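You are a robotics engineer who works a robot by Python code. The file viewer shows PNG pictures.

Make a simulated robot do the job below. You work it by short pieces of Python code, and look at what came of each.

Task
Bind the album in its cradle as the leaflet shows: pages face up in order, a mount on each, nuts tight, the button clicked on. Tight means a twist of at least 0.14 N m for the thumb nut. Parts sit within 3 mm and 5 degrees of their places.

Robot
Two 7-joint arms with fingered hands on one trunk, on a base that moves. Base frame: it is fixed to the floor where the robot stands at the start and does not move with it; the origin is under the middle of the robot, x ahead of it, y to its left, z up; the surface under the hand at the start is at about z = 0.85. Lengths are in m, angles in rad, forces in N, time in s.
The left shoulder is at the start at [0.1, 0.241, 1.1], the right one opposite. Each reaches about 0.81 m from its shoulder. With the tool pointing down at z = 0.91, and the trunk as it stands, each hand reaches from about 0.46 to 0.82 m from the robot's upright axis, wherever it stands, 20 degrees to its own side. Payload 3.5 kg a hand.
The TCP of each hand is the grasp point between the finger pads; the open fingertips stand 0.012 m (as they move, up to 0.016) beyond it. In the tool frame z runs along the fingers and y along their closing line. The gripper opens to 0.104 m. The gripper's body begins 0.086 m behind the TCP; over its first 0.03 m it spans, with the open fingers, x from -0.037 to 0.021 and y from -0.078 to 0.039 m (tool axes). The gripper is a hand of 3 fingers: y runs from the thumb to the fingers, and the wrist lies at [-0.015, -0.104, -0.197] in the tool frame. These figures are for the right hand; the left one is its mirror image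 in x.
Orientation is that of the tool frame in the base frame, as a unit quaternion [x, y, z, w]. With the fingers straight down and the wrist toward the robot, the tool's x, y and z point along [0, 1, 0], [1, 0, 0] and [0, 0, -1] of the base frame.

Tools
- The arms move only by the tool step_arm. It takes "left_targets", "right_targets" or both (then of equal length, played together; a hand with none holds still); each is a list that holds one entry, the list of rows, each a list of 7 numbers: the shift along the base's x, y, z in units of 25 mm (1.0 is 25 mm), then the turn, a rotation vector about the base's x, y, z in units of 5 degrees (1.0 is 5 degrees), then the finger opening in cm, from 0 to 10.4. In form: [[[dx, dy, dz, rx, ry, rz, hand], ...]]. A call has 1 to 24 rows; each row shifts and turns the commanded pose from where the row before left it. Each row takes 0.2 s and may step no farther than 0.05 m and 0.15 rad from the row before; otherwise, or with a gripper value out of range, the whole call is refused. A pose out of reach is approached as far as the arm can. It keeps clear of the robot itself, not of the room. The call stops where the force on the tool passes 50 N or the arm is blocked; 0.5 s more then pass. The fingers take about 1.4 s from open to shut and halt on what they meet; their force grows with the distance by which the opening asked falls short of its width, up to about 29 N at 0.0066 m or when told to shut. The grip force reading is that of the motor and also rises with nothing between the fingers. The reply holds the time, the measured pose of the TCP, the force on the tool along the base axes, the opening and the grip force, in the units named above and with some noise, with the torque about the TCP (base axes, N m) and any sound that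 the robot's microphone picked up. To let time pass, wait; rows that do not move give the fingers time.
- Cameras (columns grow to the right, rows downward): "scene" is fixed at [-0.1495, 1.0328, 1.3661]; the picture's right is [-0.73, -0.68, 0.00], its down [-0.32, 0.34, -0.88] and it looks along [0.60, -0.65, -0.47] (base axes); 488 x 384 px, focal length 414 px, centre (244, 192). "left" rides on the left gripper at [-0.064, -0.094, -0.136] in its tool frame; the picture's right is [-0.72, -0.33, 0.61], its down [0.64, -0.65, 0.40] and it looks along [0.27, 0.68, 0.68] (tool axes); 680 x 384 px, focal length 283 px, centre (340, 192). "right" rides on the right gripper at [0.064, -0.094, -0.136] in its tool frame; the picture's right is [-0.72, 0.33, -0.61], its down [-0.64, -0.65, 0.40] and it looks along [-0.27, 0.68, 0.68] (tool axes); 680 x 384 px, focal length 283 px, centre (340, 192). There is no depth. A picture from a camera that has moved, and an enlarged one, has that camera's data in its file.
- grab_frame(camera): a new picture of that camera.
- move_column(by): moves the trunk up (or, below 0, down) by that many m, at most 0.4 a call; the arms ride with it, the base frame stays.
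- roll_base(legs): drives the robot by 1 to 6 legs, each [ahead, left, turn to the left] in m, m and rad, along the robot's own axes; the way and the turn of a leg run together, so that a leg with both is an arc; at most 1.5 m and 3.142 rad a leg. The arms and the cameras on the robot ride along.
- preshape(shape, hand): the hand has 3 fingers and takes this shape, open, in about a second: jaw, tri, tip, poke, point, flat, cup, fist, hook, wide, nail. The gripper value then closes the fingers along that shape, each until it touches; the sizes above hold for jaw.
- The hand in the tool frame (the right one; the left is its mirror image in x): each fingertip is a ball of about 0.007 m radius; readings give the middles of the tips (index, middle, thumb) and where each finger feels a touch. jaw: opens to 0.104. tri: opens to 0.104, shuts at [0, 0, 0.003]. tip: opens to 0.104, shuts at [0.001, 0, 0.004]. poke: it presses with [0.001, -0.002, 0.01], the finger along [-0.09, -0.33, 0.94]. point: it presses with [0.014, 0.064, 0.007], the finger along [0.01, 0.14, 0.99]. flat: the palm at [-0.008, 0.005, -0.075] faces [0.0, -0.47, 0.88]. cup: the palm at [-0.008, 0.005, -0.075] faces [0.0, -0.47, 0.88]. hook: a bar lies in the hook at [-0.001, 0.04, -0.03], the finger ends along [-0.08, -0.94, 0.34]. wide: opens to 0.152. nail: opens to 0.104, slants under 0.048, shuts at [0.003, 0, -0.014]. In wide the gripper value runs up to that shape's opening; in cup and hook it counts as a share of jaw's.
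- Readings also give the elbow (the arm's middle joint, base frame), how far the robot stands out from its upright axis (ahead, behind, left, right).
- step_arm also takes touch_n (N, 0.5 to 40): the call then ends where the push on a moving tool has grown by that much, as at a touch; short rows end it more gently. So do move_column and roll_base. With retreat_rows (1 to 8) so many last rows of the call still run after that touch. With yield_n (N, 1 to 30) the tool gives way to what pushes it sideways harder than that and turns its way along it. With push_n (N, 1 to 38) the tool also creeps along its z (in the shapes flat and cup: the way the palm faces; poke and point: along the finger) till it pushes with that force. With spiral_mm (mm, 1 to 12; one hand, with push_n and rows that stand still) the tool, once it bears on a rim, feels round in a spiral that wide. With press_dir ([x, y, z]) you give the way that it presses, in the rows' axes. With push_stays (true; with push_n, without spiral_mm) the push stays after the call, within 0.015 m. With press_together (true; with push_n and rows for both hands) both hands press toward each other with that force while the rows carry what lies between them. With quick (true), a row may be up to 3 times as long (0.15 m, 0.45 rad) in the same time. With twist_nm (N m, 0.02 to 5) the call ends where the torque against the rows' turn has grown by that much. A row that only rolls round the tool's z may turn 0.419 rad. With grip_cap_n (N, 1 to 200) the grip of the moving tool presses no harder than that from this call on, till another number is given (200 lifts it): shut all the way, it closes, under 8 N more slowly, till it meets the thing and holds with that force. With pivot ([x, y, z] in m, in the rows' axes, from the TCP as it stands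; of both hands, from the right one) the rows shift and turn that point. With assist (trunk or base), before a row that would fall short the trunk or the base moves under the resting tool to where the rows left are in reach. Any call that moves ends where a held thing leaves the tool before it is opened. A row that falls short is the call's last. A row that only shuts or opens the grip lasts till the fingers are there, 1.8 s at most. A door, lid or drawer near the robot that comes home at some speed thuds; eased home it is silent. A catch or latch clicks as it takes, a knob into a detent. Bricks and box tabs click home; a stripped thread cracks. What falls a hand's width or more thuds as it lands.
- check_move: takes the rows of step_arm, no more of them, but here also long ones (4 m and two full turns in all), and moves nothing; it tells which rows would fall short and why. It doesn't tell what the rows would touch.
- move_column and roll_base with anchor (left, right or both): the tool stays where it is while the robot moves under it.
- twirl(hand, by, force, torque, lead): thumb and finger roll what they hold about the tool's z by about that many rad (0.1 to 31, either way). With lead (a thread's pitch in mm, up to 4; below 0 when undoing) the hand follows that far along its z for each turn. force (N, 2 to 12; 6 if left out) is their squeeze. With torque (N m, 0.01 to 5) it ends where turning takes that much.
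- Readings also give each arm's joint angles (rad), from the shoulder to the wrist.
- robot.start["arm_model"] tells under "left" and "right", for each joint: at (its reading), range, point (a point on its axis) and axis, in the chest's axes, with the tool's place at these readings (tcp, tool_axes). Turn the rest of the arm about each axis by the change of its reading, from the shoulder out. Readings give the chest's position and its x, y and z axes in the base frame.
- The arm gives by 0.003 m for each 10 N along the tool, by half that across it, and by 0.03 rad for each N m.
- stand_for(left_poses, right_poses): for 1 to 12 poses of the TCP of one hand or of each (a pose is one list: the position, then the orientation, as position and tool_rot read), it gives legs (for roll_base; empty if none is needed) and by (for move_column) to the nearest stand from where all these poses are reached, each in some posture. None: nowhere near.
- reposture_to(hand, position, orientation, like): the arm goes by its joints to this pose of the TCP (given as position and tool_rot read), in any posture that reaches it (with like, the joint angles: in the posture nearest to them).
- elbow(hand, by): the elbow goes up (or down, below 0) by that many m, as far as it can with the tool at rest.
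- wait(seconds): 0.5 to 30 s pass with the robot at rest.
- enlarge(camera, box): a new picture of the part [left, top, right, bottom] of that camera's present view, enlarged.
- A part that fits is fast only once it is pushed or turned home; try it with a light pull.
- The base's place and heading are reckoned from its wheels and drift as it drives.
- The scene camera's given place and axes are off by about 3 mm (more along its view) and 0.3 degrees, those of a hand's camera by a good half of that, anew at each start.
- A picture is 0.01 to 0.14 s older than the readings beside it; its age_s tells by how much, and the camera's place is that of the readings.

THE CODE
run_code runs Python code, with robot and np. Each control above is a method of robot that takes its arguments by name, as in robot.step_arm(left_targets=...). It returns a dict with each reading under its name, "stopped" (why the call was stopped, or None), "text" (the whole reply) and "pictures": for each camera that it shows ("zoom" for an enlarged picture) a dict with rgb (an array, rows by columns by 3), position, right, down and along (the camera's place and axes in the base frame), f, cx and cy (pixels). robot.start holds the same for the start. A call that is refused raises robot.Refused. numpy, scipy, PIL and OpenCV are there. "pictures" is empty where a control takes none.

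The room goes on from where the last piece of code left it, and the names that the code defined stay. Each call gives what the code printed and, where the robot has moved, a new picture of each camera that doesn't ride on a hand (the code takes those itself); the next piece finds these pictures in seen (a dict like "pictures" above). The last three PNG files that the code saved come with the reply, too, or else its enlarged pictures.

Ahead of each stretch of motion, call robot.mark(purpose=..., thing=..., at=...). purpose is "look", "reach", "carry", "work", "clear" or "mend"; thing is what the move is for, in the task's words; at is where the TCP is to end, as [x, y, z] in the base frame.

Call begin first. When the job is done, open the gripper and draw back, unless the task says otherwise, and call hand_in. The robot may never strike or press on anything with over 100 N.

Request:
begin()

```text
The code runs in /workdir/runs/start0.
time: 0.0
left_position: [0.2858, 0.4405, 1.1392]
left_tool_rot: [0.707, 0.707, 0.0, 0.001]
left_contact_force: [-0.2, -0.3, 0.0]
left_moment: [-0.01, -0.01, 0.01]
left_opening: 0.1038
left_finger_force: 0.1
left_shape: jaw
left_fingertips: [[-0.0064, 0.058, 0.0027], [0.0105, 0.0585, 0.004], [0.0, -0.0588, 0.0021]]
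left_joint angles: [-0.693, 1.396, 2.091, 2.138, 1.873, -2.011, 0.461]
left_elbow: [0.0703, 0.5417, 1.0936]
right_position: [0.4094, 0.0191, 1.0541]
right_tool_rot: [0.707, 0.707, 0.0, 0.0]
right_contact_force: [0.2, -0.5, -0.3]
right_moment: [0.02, 0.0, 0.0]
right_opening: 0.1036
right_finger_force: 0.0
right_shape: jaw
right_fingertips: [[0.0069, 0.059, 0.0031], [-0.011, 0.0595, 0.0045], [-0.0001, -0.059, 0.0012]]
right_joint angles: [2.023, 0.124, -1.215, 2.039, 1.306, -2.011, 1.778]
right_elbow: [0.3923, -0.2494, 1.1794]
trunk travel left (down, up): [-0.198, 0.556]
robot x, y, heading: [0.0018, -0.0008, 0.001]
stands out: [0.485, 0.24, 0.606, 0.321]
chest position: [0.0806, 0.0003, 1.1043]
chest axes: [[0.9748, 0.0, -0.223], [0.0, 1.0, 0.0], [0.223, 0.0, 0.9748]]
at 0 s; pictures: scene
```

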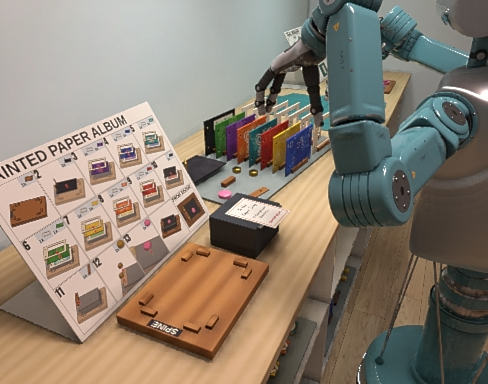

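```python
from PIL import Image
import json
print(robot.start.keys())
def save(p,name,scale=1):
    im=Image.fromarray(np.asarray(p['rgb']).astype(np.uint8))
    if scale!=1: im=im.resize((int(im.width*scale),int(im.height*scale)),Image.LANCZOS)
    im.save(name)
r=robot.enlarge(camera='scene',box=[0,95,215,345])
z=r['pictures']['zoom'];print(z['rgb'].shape,{k:v for k,v in z.items() if k!='rgb'})
save(z,'a.png')
L=robot.grab_frame(camera='left')['pictures'];R=robot.grab_frame(camera='right')['pictures']
print(L.keys())
save(L['left'],'b.png',1.5);save(R['right'],'c.png',1.5)
print(robot.start['arm_model'])
```

```text
dict_keys(['stopped', 'text', 'time', 'left_position', 'left_tool_rot', 'left_contact_force', 'left_moment', 'left_opening', 'left_finger_force', 'left_shape', 'left_fingertips', 'left_joint angles', 'left_elbow', 'right_position', 'right_tool_rot', 'right_contact_force', 'right_moment', 'right_opening', 'right_finger_force', 'right_shape', 'right_fingertips', 'right_joint angles', 'right_elbow', 'trunk travel left (down, up)', 'robot x, y, heading', 'stands out', 'chest position', 'chest axes', 'pictures', 'arm_model'])
(384, 488, 3) {'position': array([-0.1495,  1.0328,  1.3661]), 'right': array([-0.7331, -0.6801,  0.    ]), 'down': array([-0.3185,  0.3434, -0.8835]), 'along': array([ 0.6009, -0.6477, -0.4684]), 'f': 635.9, 'cx': 374.8, 'cy': 149.0, 'age_s': 0.081}
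dict_keys(['left'])
{'left': {'at': [-0.69307, 1.39661, 2.0916, 2.13873, 1.87344, -2.0101, 0.46129], 'range': [[-1.15192, 2.96706], [-0.40143, 2.56563], [-2.56563, 2.56563], [0.03491, 2.51327], [-2.86234, 2.86234], [-2.00713, 2.00713], [-3.00197, 3.00197]], 'point': [[0.02, 0.1735, 0.0], [0.02, 0.2405, 0.0], [0.01, 0.3296, -0.0121], [-0.0087, 0.5419, -0.0122], [0.0087, 0.5322, 0.0793], [0.046, 0.4559, 0.2485], [0.088, 0.4559, 0.213]], 'axis': [[0.0, -1.0, 0.0], [0.7693, 0.0, -0.6389], [0.1108, -0.9849, 0.1334], [0.9804, 0.0862, -0.1772], [-0.197, 0.403, -0.8938], [-0.2868, -0.8954, -0.3405], [-0.7647, -0.0001, 0.6444]], 'slides': [False, False, False, False, False, False, False], 'tcp': [0.1918, 0.4408, 0.0795], 'tool_axes': [[0.0001, 1.0, 0.0002], [0.9748, -0.0001, 0.2229], [0.2229, 0.0001, -0.9748]]}, 'right': {'at': [2.02266, 0.12305, -1.21388, 2.03785, 1.30533, -2.0101, 1.77901], 'range': [[-1.15192, 2.96706], [-0.40143, 2.56563], [-2.56563, 2.56563], [0.03491, 2.51327], [-2.86234, 2.86234], [-2.00713, 2.00713], [-3.00197, 3.00197]], 'point': [[0.02, -0.1735, 0.0], [0.02, -0.2405, 0.0], [0.1008, -0.2516, 0.0392], [0.2879, -0.2508, 0.1412], [0.2704, -0.163, 0.1686], [0.186, 0.0046, 0.1933], [0.2281, 0.0046, 0.1578]], 'axis': [[0.0, -1.0, 0.0], [0.4366, 0.0, -0.8996], [0.8928, -0.1227, 0.4333], [-0.4477, -0.3467, 0.8242], [-0.4458, 0.8856, 0.1304], [0.6306, 0.2073, 0.7479], [0.7646, -0.0004, -0.6445]], 'slides': [False, False, False, False, False, False, False], 'tcp': [0.3318, 0.0196, 0.0243], 'tool_axes': [[0.0, 1.0, -0.0007], [0.9749, 0.0002, 0.2227], [0.2227, -0.0007, -0.9749]]}}
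at 0 s; pictures: a.png, b.png, c.png
```

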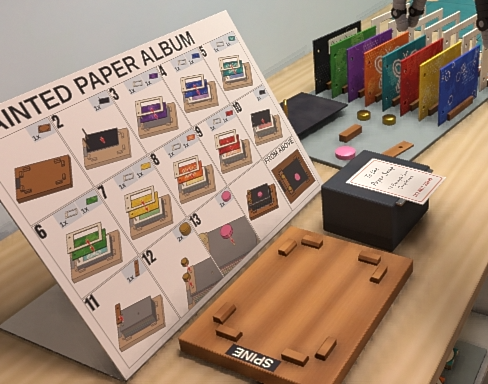

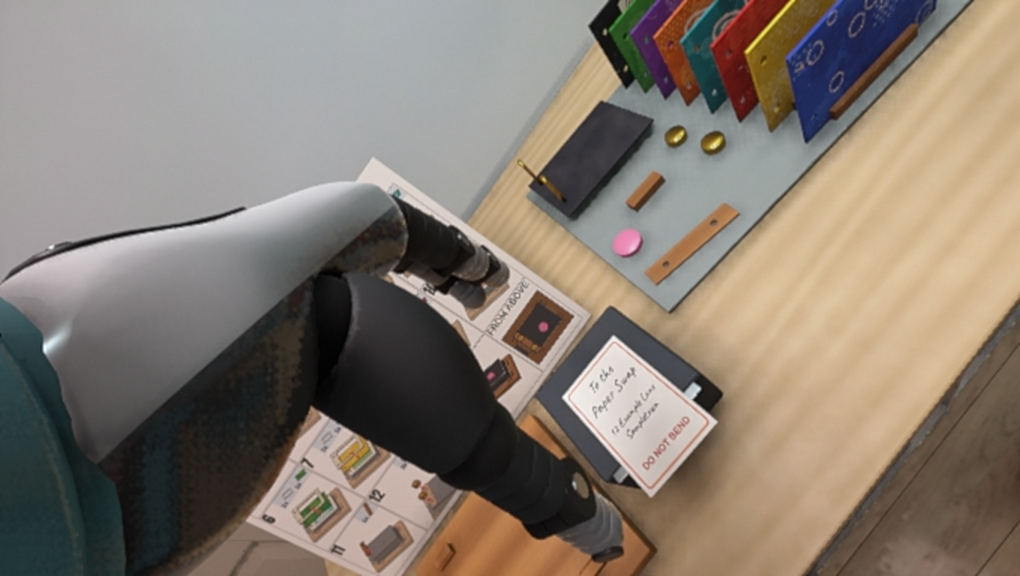

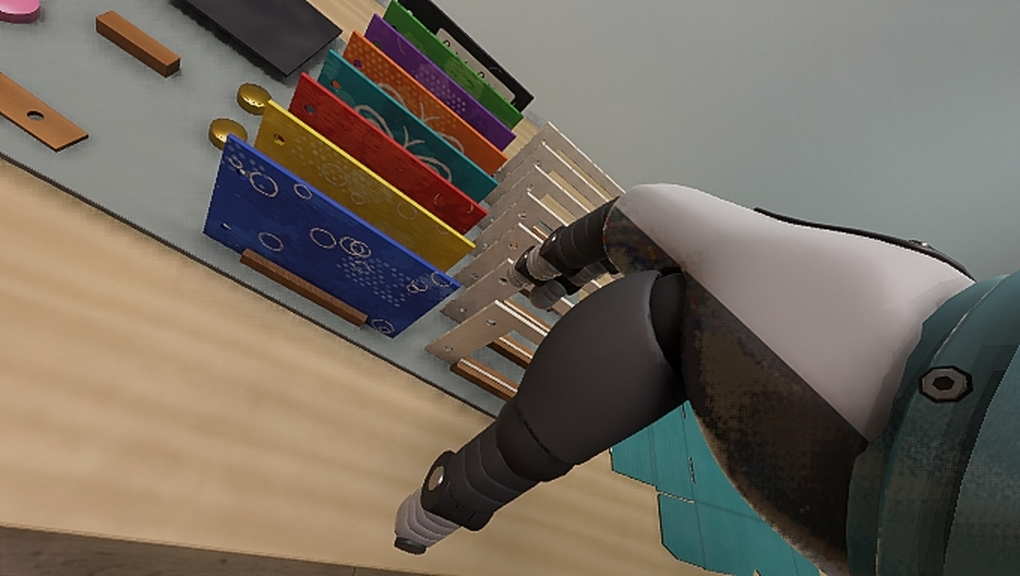

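```python
import cv2
def zoom(cam,box,name=None,scale=2):
    z=robot.enlarge(camera=cam,box=[int(b) for b in box])['pictures']['zoom']
    if name: save(z,name,scale)
    return z
z1=zoom('scene',[0,160,90,232],'a.png')
z2=zoom('scene',[80,120,172,192],'b.png')
z3=zoom('scene',[30,205,125,280],'c.png')
```

```text
at 0 s; pictures: a.png, b.png, c.png
```

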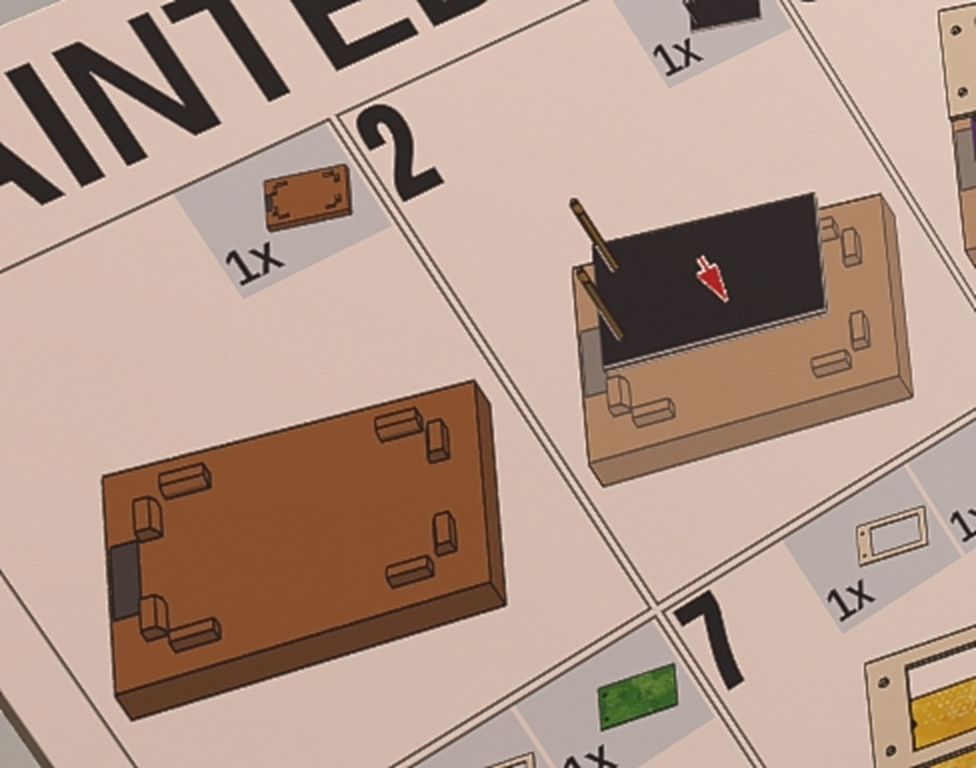

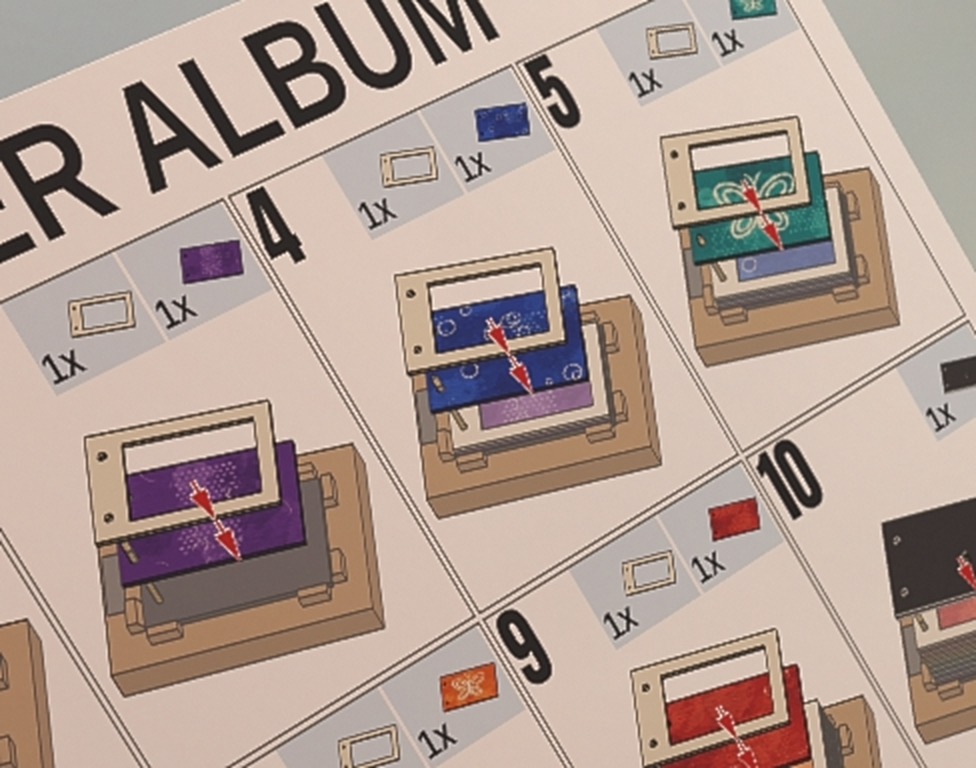

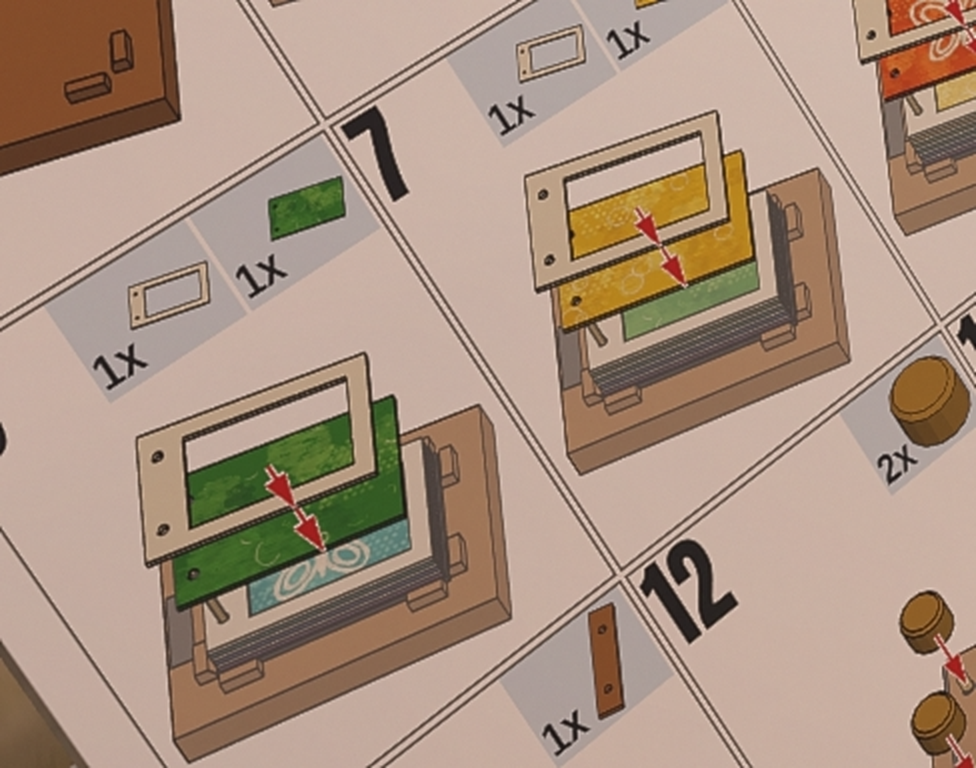

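```python
z1=zoom('scene',[105,160,197,232],'a.png')
z2=zoom('scene',[55,255,150,330],'b.png')
z3=zoom('scene',[125,185,215,270],'c.png')
```

```text
at 0 s; pictures: a.png, b.png, c.png
```

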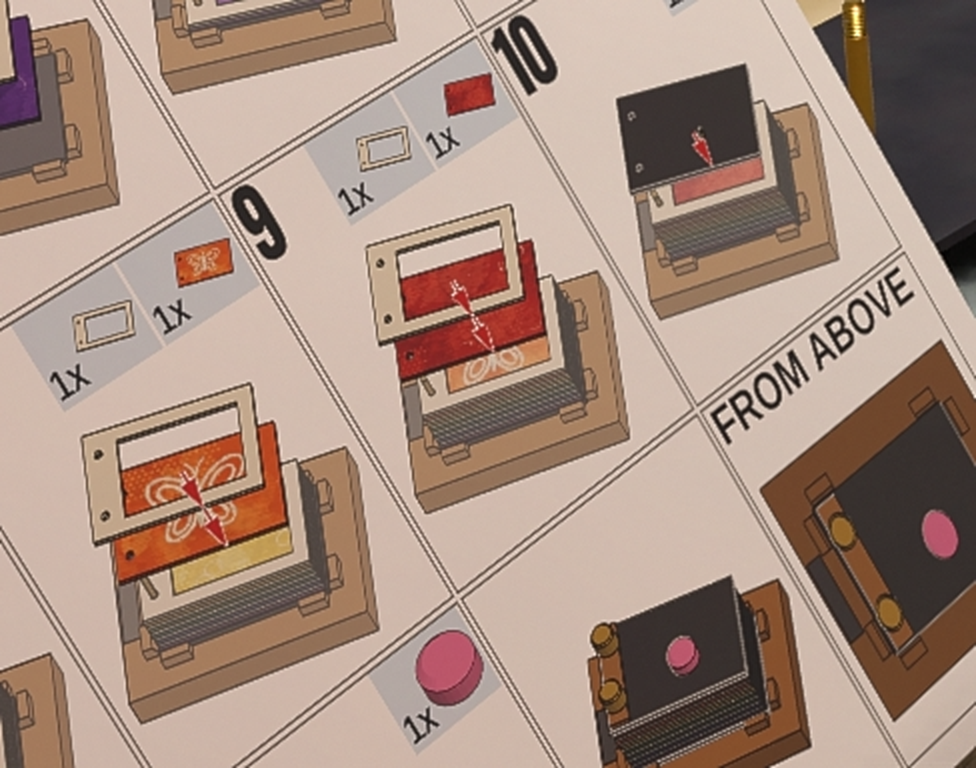

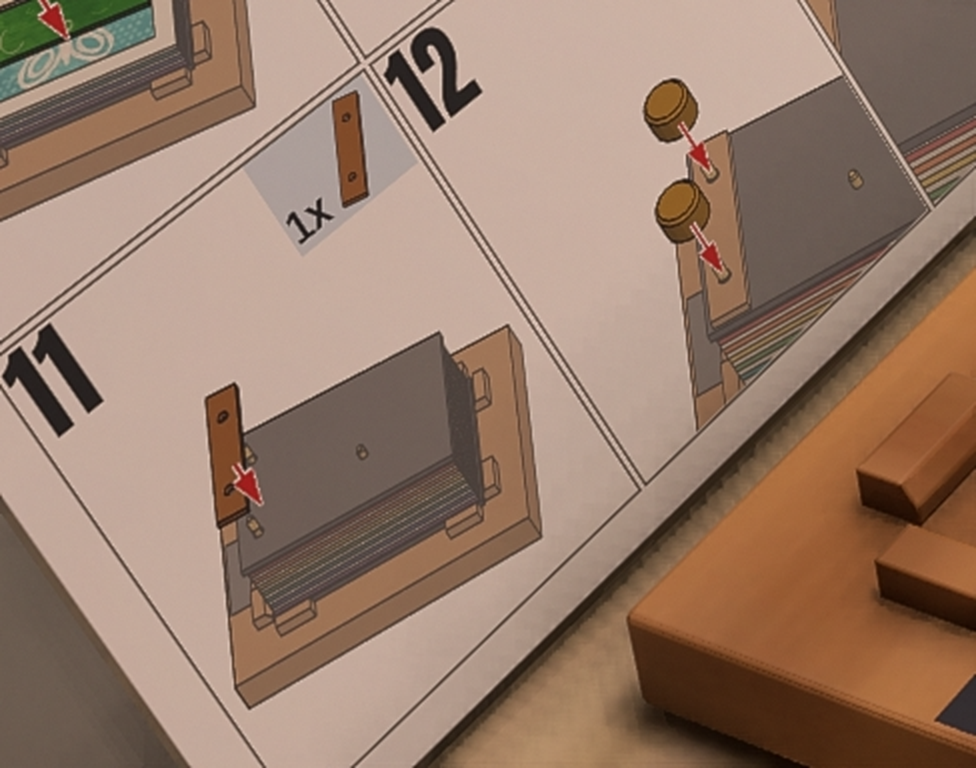

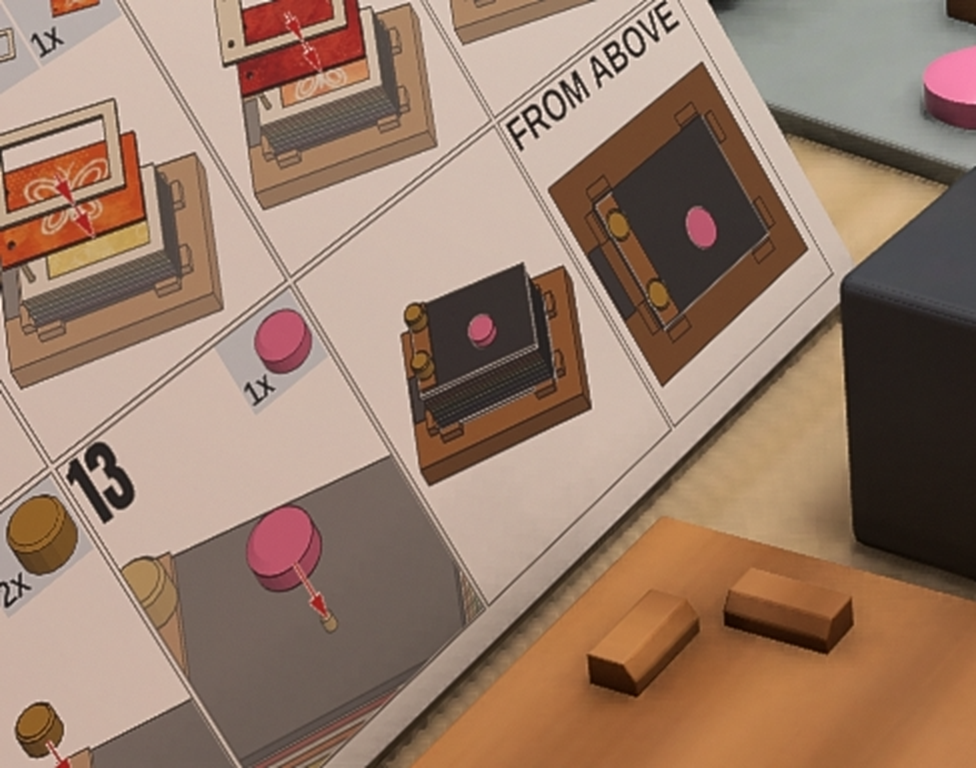

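```python
z1=zoom('scene',[175,130,275,210],'a.png')
z2=zoom('scene',[195,80,345,200],'b.png')
z3=zoom('scene',[110,225,280,365],'c.png')
```

```text
at 0 s; pictures: a.png, b.png, c.png
```

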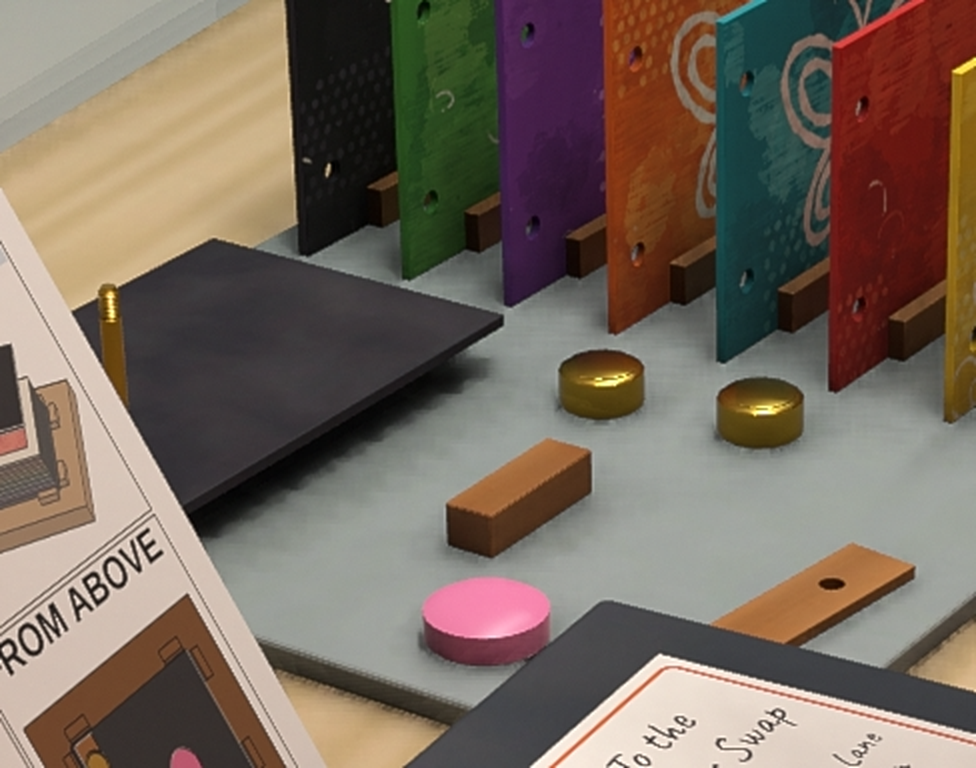

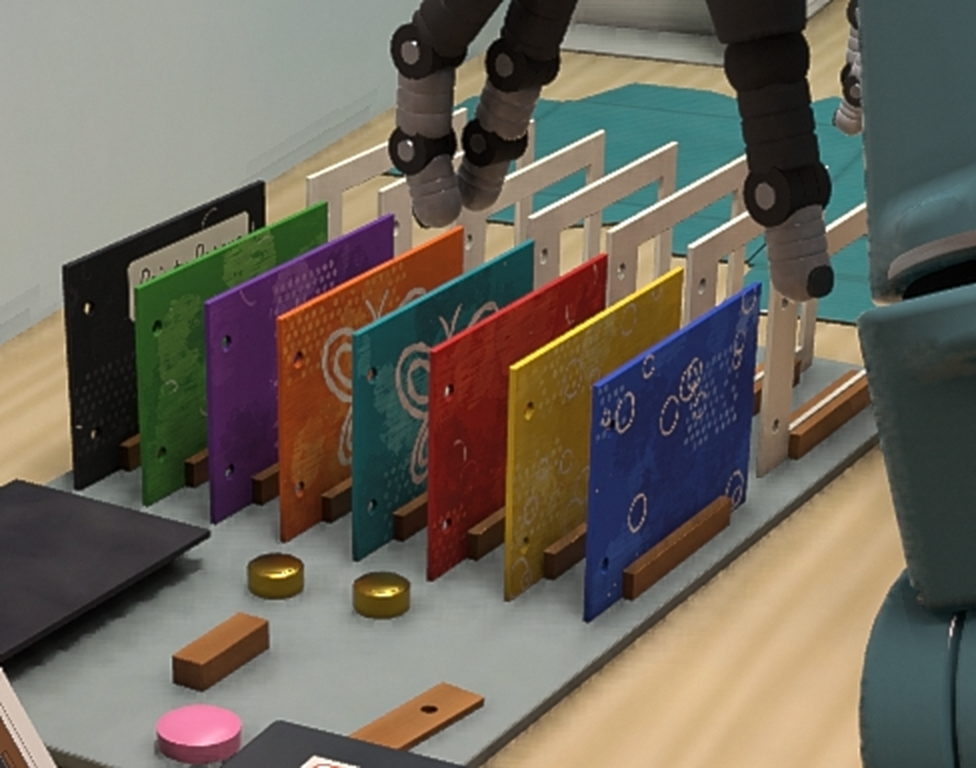

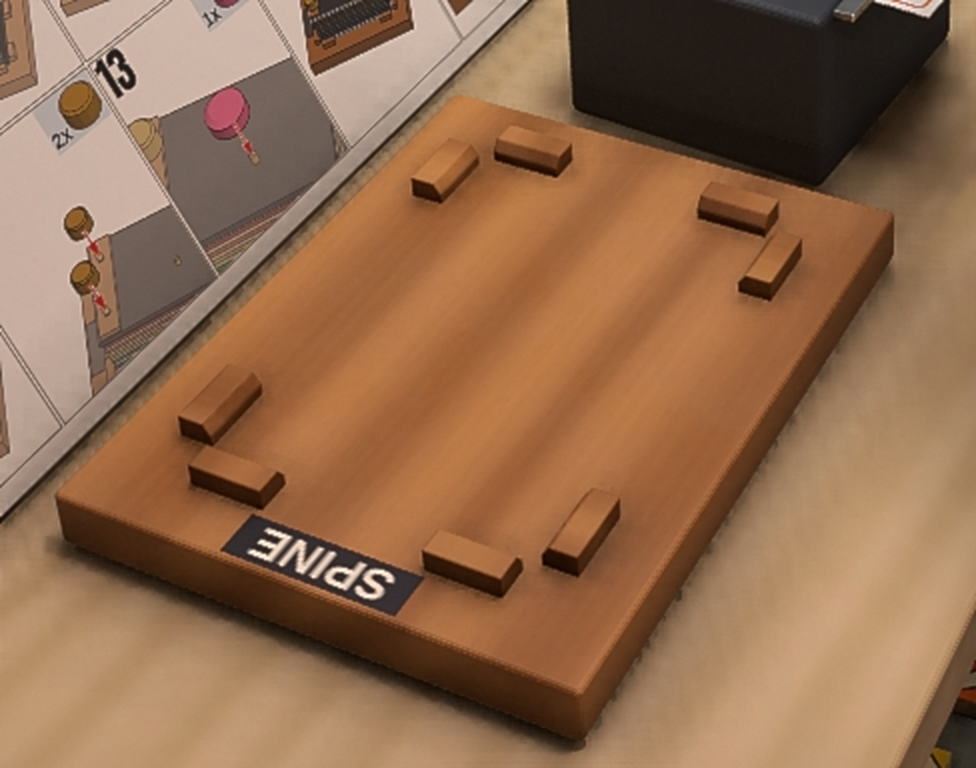

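```python
import time
from scipy.spatial.transform import Rotation as Rot
from scipy.optimize import least_squares
def cam(p): return {k:(np.array(p[k],float) if k in('position','right','down','along') else p[k]) for k in ('position','right','down','along','f','cx','cy')}
def ray(p,u,v,s=1):
    d=np.array(p['along'])+np.array(p['right'])*(u/s-p['cx'])/p['f']+np.array(p['down'])*(v/s-p['cy'])/p['f']
    return np.array(p['position'],float),d/np.linalg.norm(d)
def onz(p,u,v,z,s=1):
    o,d=ray(p,u,v,s);return o+d*(z-o[2])/d[2]
def proj(p,X,s=1):
    X=np.atleast_2d(X)-np.array(p['position']);zc=X@np.array(p['along'])
    return np.stack([p['cx']+p['f']*(X@np.array(p['right']))/zc,p['cy']+p['f']*(X@np.array(p['down']))/zc],1)*s
def tri(*rays):
    A=np.zeros((3,3));b=np.zeros(3)
    for o,d in rays:
        M=np.eye(3)-np.outer(d,d);A+=M;b+=M@o
    X=np.linalg.solve(A,b)
    return X,[float(np.linalg.norm((np.eye(3)-np.outer(d,d))@(X-o))) for o,d in rays]
np.set_printoptions(precision=4,suppress=True,linewidth=150)
S_parts,S_rack,S_cradle=z1,z2,z3
L_parts=zoom('left',[335,50,515,215],'a.png',2)
L_rack=zoom('left',[380,0,660,110],'b.png',2)
R_rack=zoom('right',[120,0,440,290],'c.png',2)
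for z in (L_parts,L_rack,R_rack): print(z['rgb'].shape,cam(z))
```

```text
(384, 680, 3) {'position': array([0.1906, 0.3787, 1.2757]), 'right': array([-0.3254, -0.7191, -0.614 ]), 'down': array([-0.653 ,  0.6406, -0.4041]), 'along': array([ 0.6839,  0.2695, -0.678 ]), 'f': 658.2, 'cx': 142.2, 'cy': 330.5}
(384, 680, 3) {'position': array([0.1906, 0.3787, 1.2757]), 'right': array([-0.3254, -0.7191, -0.614 ]), 'down': array([-0.653 ,  0.6406, -0.4041]), 'along': array([ 0.6839,  0.2695, -0.678 ]), 'f': 686.9, 'cx': -97.1, 'cy': 466.3}
(384, 680, 3) {'position': array([0.3146, 0.0831, 1.19  ]), 'right': array([ 0.3257, -0.7185,  0.6146]), 'down': array([-0.6527, -0.6412, -0.4036]), 'along': array([ 0.6841, -0.2697, -0.6778]), 'f': 374.5, 'cx': 419.4, 'cy': 254.2}
at 0 s; pictures: a.png, b.png, c.png
```

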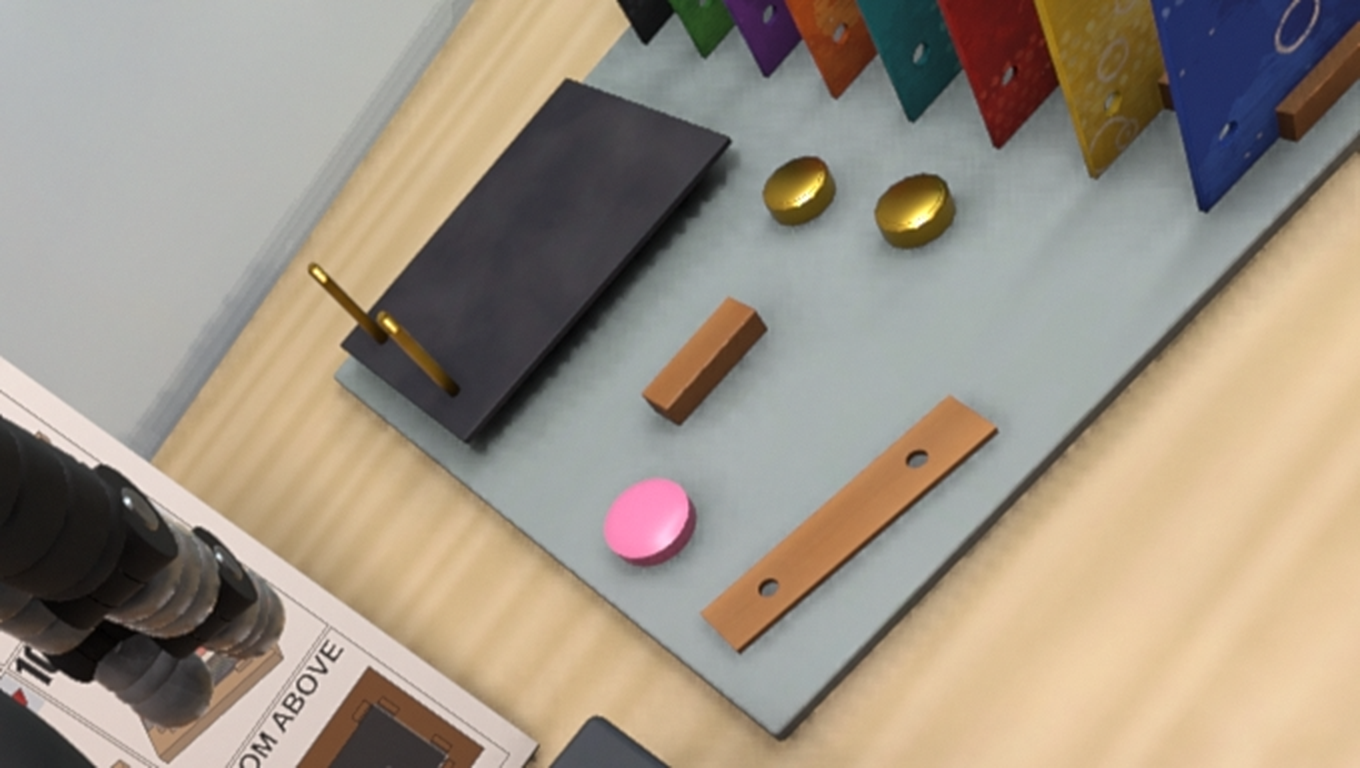

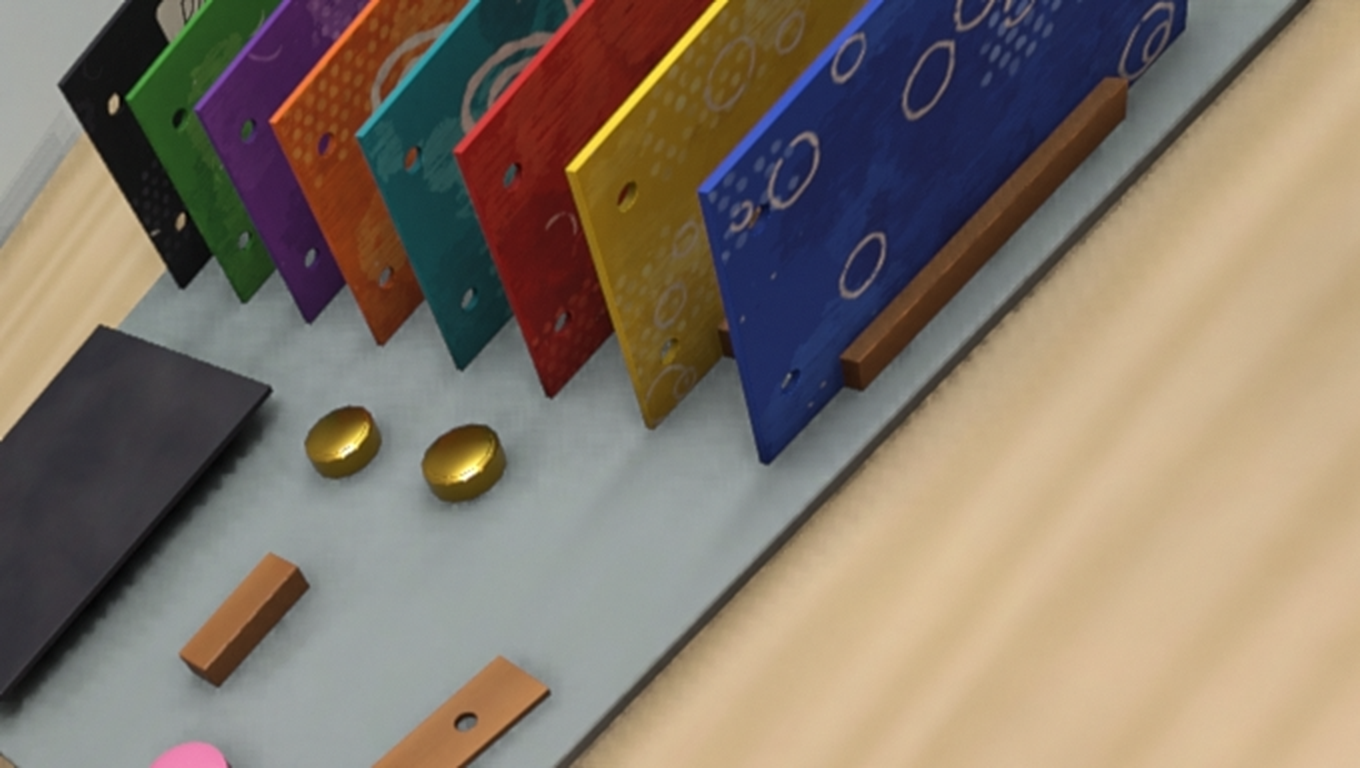

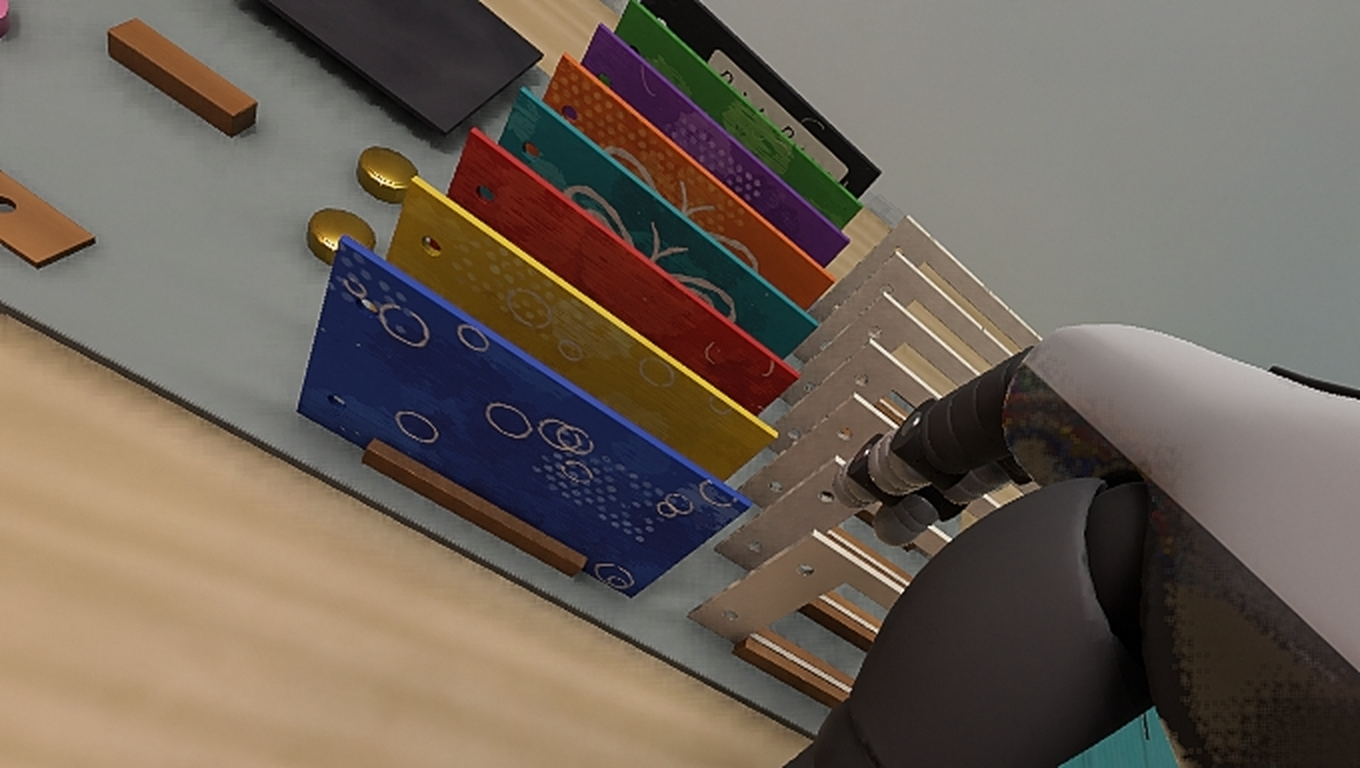

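```python
names=['blue','yellow','red','teal','orange','purple','green','black']
Stl=[(594,385),(512,367),(431,350),(355,335),(280,318),(209,300),(139,286),(66,267)]
Sbl=[(588,620),(507,601),(430,581),(355,561),(283,542),(213,523),(146,505),(78,489)]
Str=[(760,284),(682,268),(606,254),(533,240),(462,227),(393,215),(327,203),(264,181)]
Ltl=[(706,192),(574,171),(461,153),(363,137),(276,123),(199,110),(131,99),(63,87)]
Lbl=[(766,463),(652,430),(551,398),(461,370),(382,346),(309,323),(245,303),(183,289)]
Rtl=[(342,238),(414,178),(474,129),(523,88),(564,54),(601,24),(631,0),None]
Rtr=[(750,507),(776,436),(799,379),(817,325),(835,281),(849,241),(862,208),(880,175)]
for i,n in enumerate(names):
    rs=[ray(S_rack,*Stl[i],2),ray(L_rack,*Ltl[i],2)]
    if Rtl[i]: rs.append(ray(R_rack,*Rtl[i],2))
    X,e=tri(*rs)
    Xb,eb=tri(ray(S_rack,*Sbl[i],2),ray(L_rack,*Lbl[i],2))
    Xr,er=tri(ray(S_rack,*Str[i],2),ray(R_rack,*Rtr[i],2))
    print(n,X,np.round(e,4),'| LR',tri(*rs[1:])[0] if Rtl[i] else None,'| bot',Xb,np.round(eb,4),'| tr',Xr,np.round(er,4))
def T2(a,b,nm): 
    X,e=tri(ray(S_parts,*a,2),ray(L_parts,*b,2));print(nm,X,np.round(e,4));return X
T2((601,368),(797,183),'nut1');T2((760,396),(915,203),'nut2');T2((487,601),(648,516),'button')
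T2((503,316),(731,140),'cover near -y');T2((213,239),(568,79),'cover far -y');T2((108,286),(384,314),'post tip near')
T2((832,584),(917,459),'strip hole');T2((914,568),(997,429),'strip c');T2((853,544),(951,396),'strip c')
T2((591,449),(755,311),'block');T2((553,440),(730,297),'block');T2((447,504),(644,393),'block');T2((491,516),(667,406),'block')
```

```text
blue [0.4806 0.1858 0.9691] [0.0014 0.0019 0.0007] | LR [0.4799 0.1857 0.971 ] | bot [0.481  0.1835 0.8582] [0.0022 0.0022] | tr [0.5052 0.0287 0.9679] [0.0008 0.0008]
yellow [0.5201 0.1923 0.969 ] [0.0017 0.002  0.0005] | LR [0.5197 0.1924 0.9706] | bot [0.5211 0.1905 0.857 ] [0.0021 0.0021] | tr [0.5445 0.0357 0.9685] [0.0008 0.0008]
red [0.5602 0.1989 0.9685] [0.0017 0.0019 0.0004] | LR [0.5599 0.1989 0.97  ] | bot [0.5611 0.197  0.8568] [0.0025 0.0025] | tr [0.5848 0.0411 0.9674] [0.0004 0.0004]
teal [0.5995 0.2054 0.9682] [0.0025 0.0023 0.0004] | LR [0.5995 0.2055 0.9697] | bot [0.601 0.204 0.857] [0.0026 0.0026] | tr [0.6236 0.049  0.9681] [0.0008 0.0008]
orange [0.6389 0.2121 0.9681] [0.0023 0.0026 0.0004] | LR [0.6395 0.2123 0.9691] | bot [0.6402 0.211  0.8571] [0.0026 0.0026] | tr [0.6639 0.0547 0.9675] [0.0009 0.0009]
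purple [0.6781 0.2185 0.9688] [0.0023 0.0028 0.0006] | LR [0.6804 0.2189 0.9686] | bot [0.6797 0.2181 0.8577] [0.003 0.003] | tr [0.7033 0.0616 0.9671] [0.0012 0.0012]
green [0.7176 0.2251 0.9681] [0.0024 0.0035 0.0012] | LR [0.7206 0.2255 0.9676] | bot [0.7187 0.2249 0.8579] [0.0031 0.0031] | tr [0.7429 0.0674 0.9663] [0.001 0.001]
black [0.7569 0.2346 0.9716] [0.003 0.003] | LR None | bot [0.7572 0.2341 0.8582] [0.0032 0.0032] | tr [0.7829 0.0718 0.9702] [0.0006 0.0006]
nut1 [0.6076 0.2499 0.8681] [0.0024 0.0024]
nut2 [0.5588 0.2324 0.8678] [0.0018 0.0018]
button [0.5266 0.3783 0.8676] [0.0019 0.0019]
cover near -y [0.6462 0.2527 0.8747] [0.0025 0.0025]
cover far -y [0.7582 0.2717 0.8747] [0.0032 0.0032]
post tip near [0.6466 0.4036 0.9331] [0.0029 0.0029]
strip hole [0.4738 0.2988 0.861 ] [0.0023 0.0023]
strip c [0.4639 0.2753 0.8602] [0.002 0.002]
strip c [0.4857 0.2759 0.8605] [0.0022 0.0022]
block [0.5662 0.2975 0.8717] [0.0026 0.0026]
block [0.5804 0.2993 0.8711] [0.0033 0.0033]
block [0.5739 0.3476 0.87  ] [0.0027 0.0027]
block [0.5596 0.3449 0.8703] [0.003 0.003]
at 0 s; pictures: none, as the robot has not moved
```

```python
L_cr=zoom('left',[230,190,500,384],'a.png',2)
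S_box=zoom('scene',[195,180,305,265],'b.png',2)
S_far=zoom('scene',[260,20,420,150],'c.png',2)
for zt in (0.87,0.875):
    print(zt,[onz(S_cradle,*p,zt,2) for p in [(459,96),(892,211),(583,692),(57,496)]])
print(onz(S_cradle,582,742,0.85,2))
S0=robot.grab_frame(camera='scene')['pictures']['scene']
for p in [(81,343),(215,218),(0,330)]: print(onz(S0,*p,0.85))
for p in [(250,384),(285,300),(330,205),(400,105)]: print('edge',onz(S0,*p,0.85))
```

```text
0.87 [array([0.4172, 0.5879, 0.87  ]), array([0.2518, 0.5303, 0.87  ]), array([0.1787, 0.7481, 0.87  ]), array([0.3467, 0.8051, 0.87  ])]
0.875 [array([0.4115, 0.5924, 0.875 ]), array([0.2478, 0.5354, 0.875 ]), array([0.1754, 0.751 , 0.875 ]), array([0.3417, 0.8074, 0.875 ])]
[0.1798 0.7485 0.85  ]
[0.3553 0.8666 0.85  ]
[0.4734 0.4629 0.85  ]
[0.4775 0.9432 0.85  ]
edge [0.1106 0.7399 0.85  ]
edge [0.1793 0.5709 0.85  ]
edge [0.3068 0.2233 0.85  ]
edge [ 0.5653 -0.749   0.85  ]
at 0 s; pictures: a.png, b.png, c.png
```

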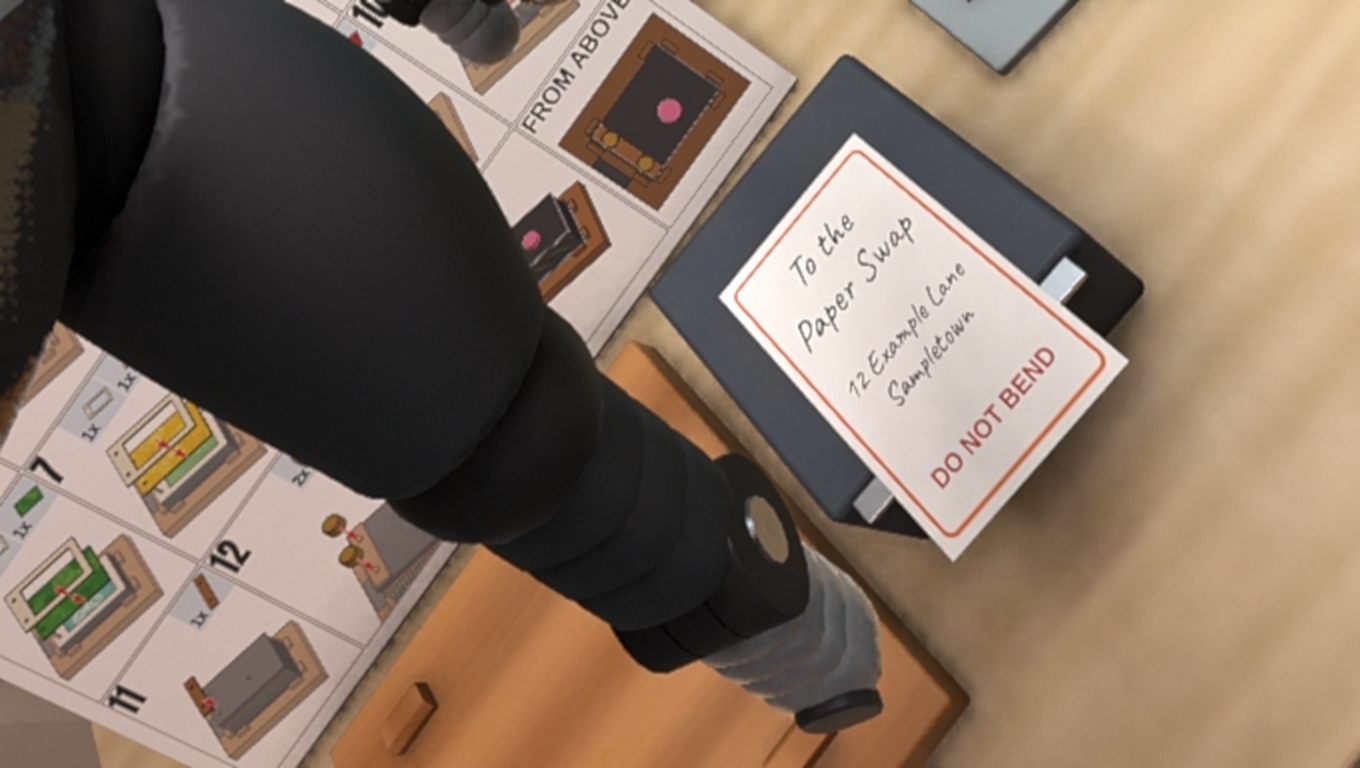

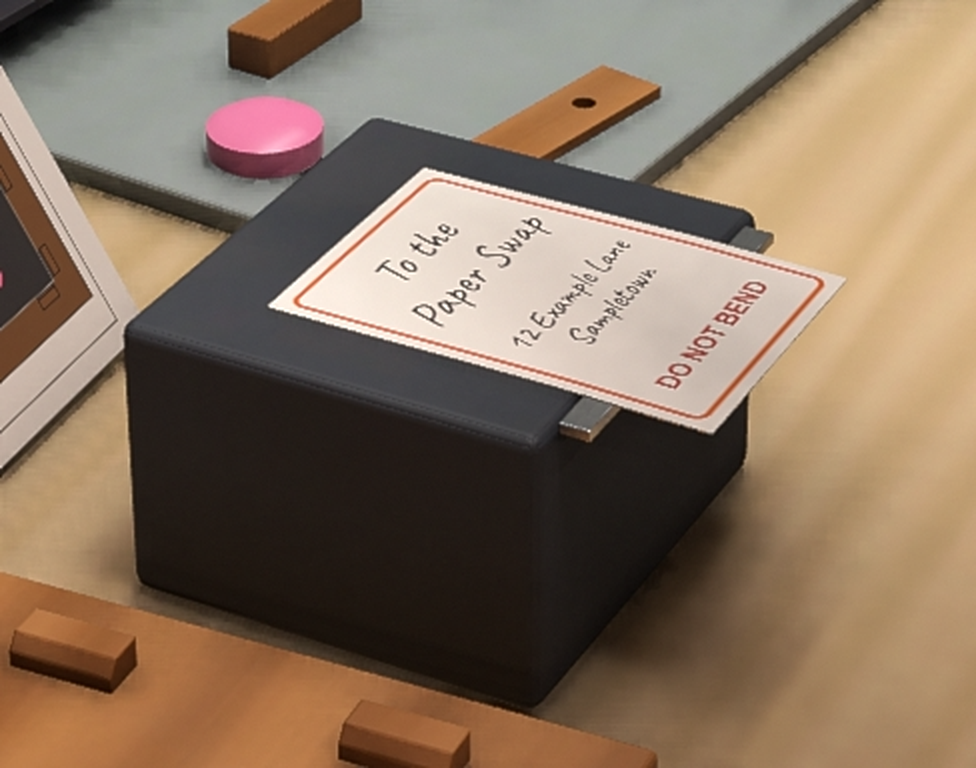

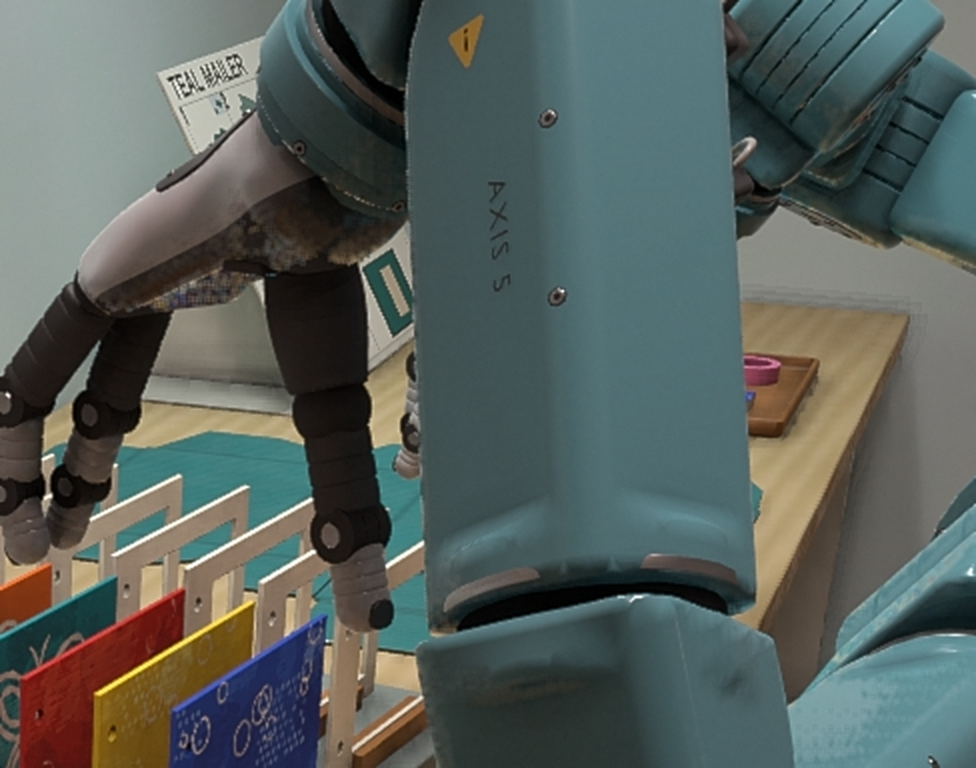

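```python
AM=robot.start['arm_model']
def rotm(ax,a):
    return Rot.from_rotvec(np.asarray(ax,float)*a).as_matrix()
class Arm:
    def __init__(s,h):
        m=AM[h];s.h=h;s.q0=np.array(m['at']);s.rng=np.array(m['range']);s.P=np.array(m['point']);A=np.array(m['axis']);s.A=A/np.linalg.norm(A,axis=1)[:,None]
        s.tcp=np.array(m['tcp']);U,_,Vt=np.linalg.svd(np.array(m['tool_axes']).T);s.R0=U@Vt
        s.K=[np.array([[0,-a[2],a[1]],[a[2],0,-a[0]],[-a[1],a[0],0]]) for a in s.A]
    def fk(s,q,full=False):
        R=np.eye(3);t=np.zeros(3);pts=[];axs=[]
        for i in range(7):
            pts.append(R@s.P[i]+t);axs.append(R@s.A[i])
            d=q[i]-s.q0[i];K=s.K[i];Ri=np.eye(3)+np.sin(d)*K+(1-np.cos(d))*K@K
            t=R@(s.P[i]-Ri@s.P[i])+t;R=R@Ri
        if full: return R@s.tcp+t,R@s.R0,np.array(pts),np.array(axs)
        return R@s.tcp+t,R@s.R0
    def ik(s,p,R,q,qref=None,n=80,wn=0.15):
        q=np.array(q,float);mid=s.rng.mean(1);half=(s.rng[:,1]-s.rng[:,0])/2
        for it in range(n):
            x,Rc,pts,axs=s.fk(q,True)
            e=np.r_[p-x,0.3*Rot.from_matrix(R@Rc.T).as_rotvec()]
            J=np.vstack([np.cross(axs,x-pts).T,0.3*axs.T])
            Ji=J.T@np.linalg.inv(J@J.T+1e-4*np.eye(6))
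            g=-((q-mid)/half)**5*wn*2
            if qref is not None: g=g+wn*(qref-q)
            if it>n-15: g=g*0
            dq=Ji@e+(np.eye(7)-Ji@J)@g
            dq*=min(1,0.4/np.abs(dq).max()) if np.abs(dq).max()>0 else 1
            q=np.clip(q+dq,s.rng[:,0],s.rng[:,1])
        x,Rc=s.fk(q)
        return q,np.linalg.norm(p-x)+0.3*np.linalg.norm(Rot.from_matrix(R@Rc.T).as_rotvec())
ARM={h:Arm(h) for h in('left','right')}
st=robot.start
Cp=np.array(st['chest position']);Cr=np.array(st['chest axes']).T
for h in ARM:
    x,R=ARM[h].fk(st[h+'_joint angles']);print(Cp+Cr@x,Rot.from_matrix(Cr@R).as_quat())
S_base=zoom('scene',[230,190,488,384],'a.png',2)
R_edge=zoom('right',[0,200,400,384],'b.png',2)
R0=R['right'] if isinstance(R,dict) else robot.grab_frame(camera='right')['pictures']['right']
L0=L['left']
print([onz(R0,u/1.5,v/1.5,0.85) for u,v in [(0,527),(250,556),(500,575)]])
print([onz(L0,u/1.5,v/1.5,0.85) for u,v in [(1020,310),(900,450),(790,575)]])
```

```text
[0.2851 0.4415 1.1388] [ 0.7068  0.7074 -0.0005 -0.0003]
[0.4095 0.0192 1.0537] [ 0.7069  0.7073 -0.0013  0.0012]
[array([0.299 , 0.1313, 0.85  ]), array([0.3333, 0.0222, 0.85  ]), array([ 0.3973, -0.1587,  0.85  ])]
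[array([0.2673, 0.2123, 0.85  ]), array([0.2319, 0.3339, 0.85  ]), array([0.1992, 0.4503, 0.85  ])]
at 0 s; pictures: a.png, b.png
```

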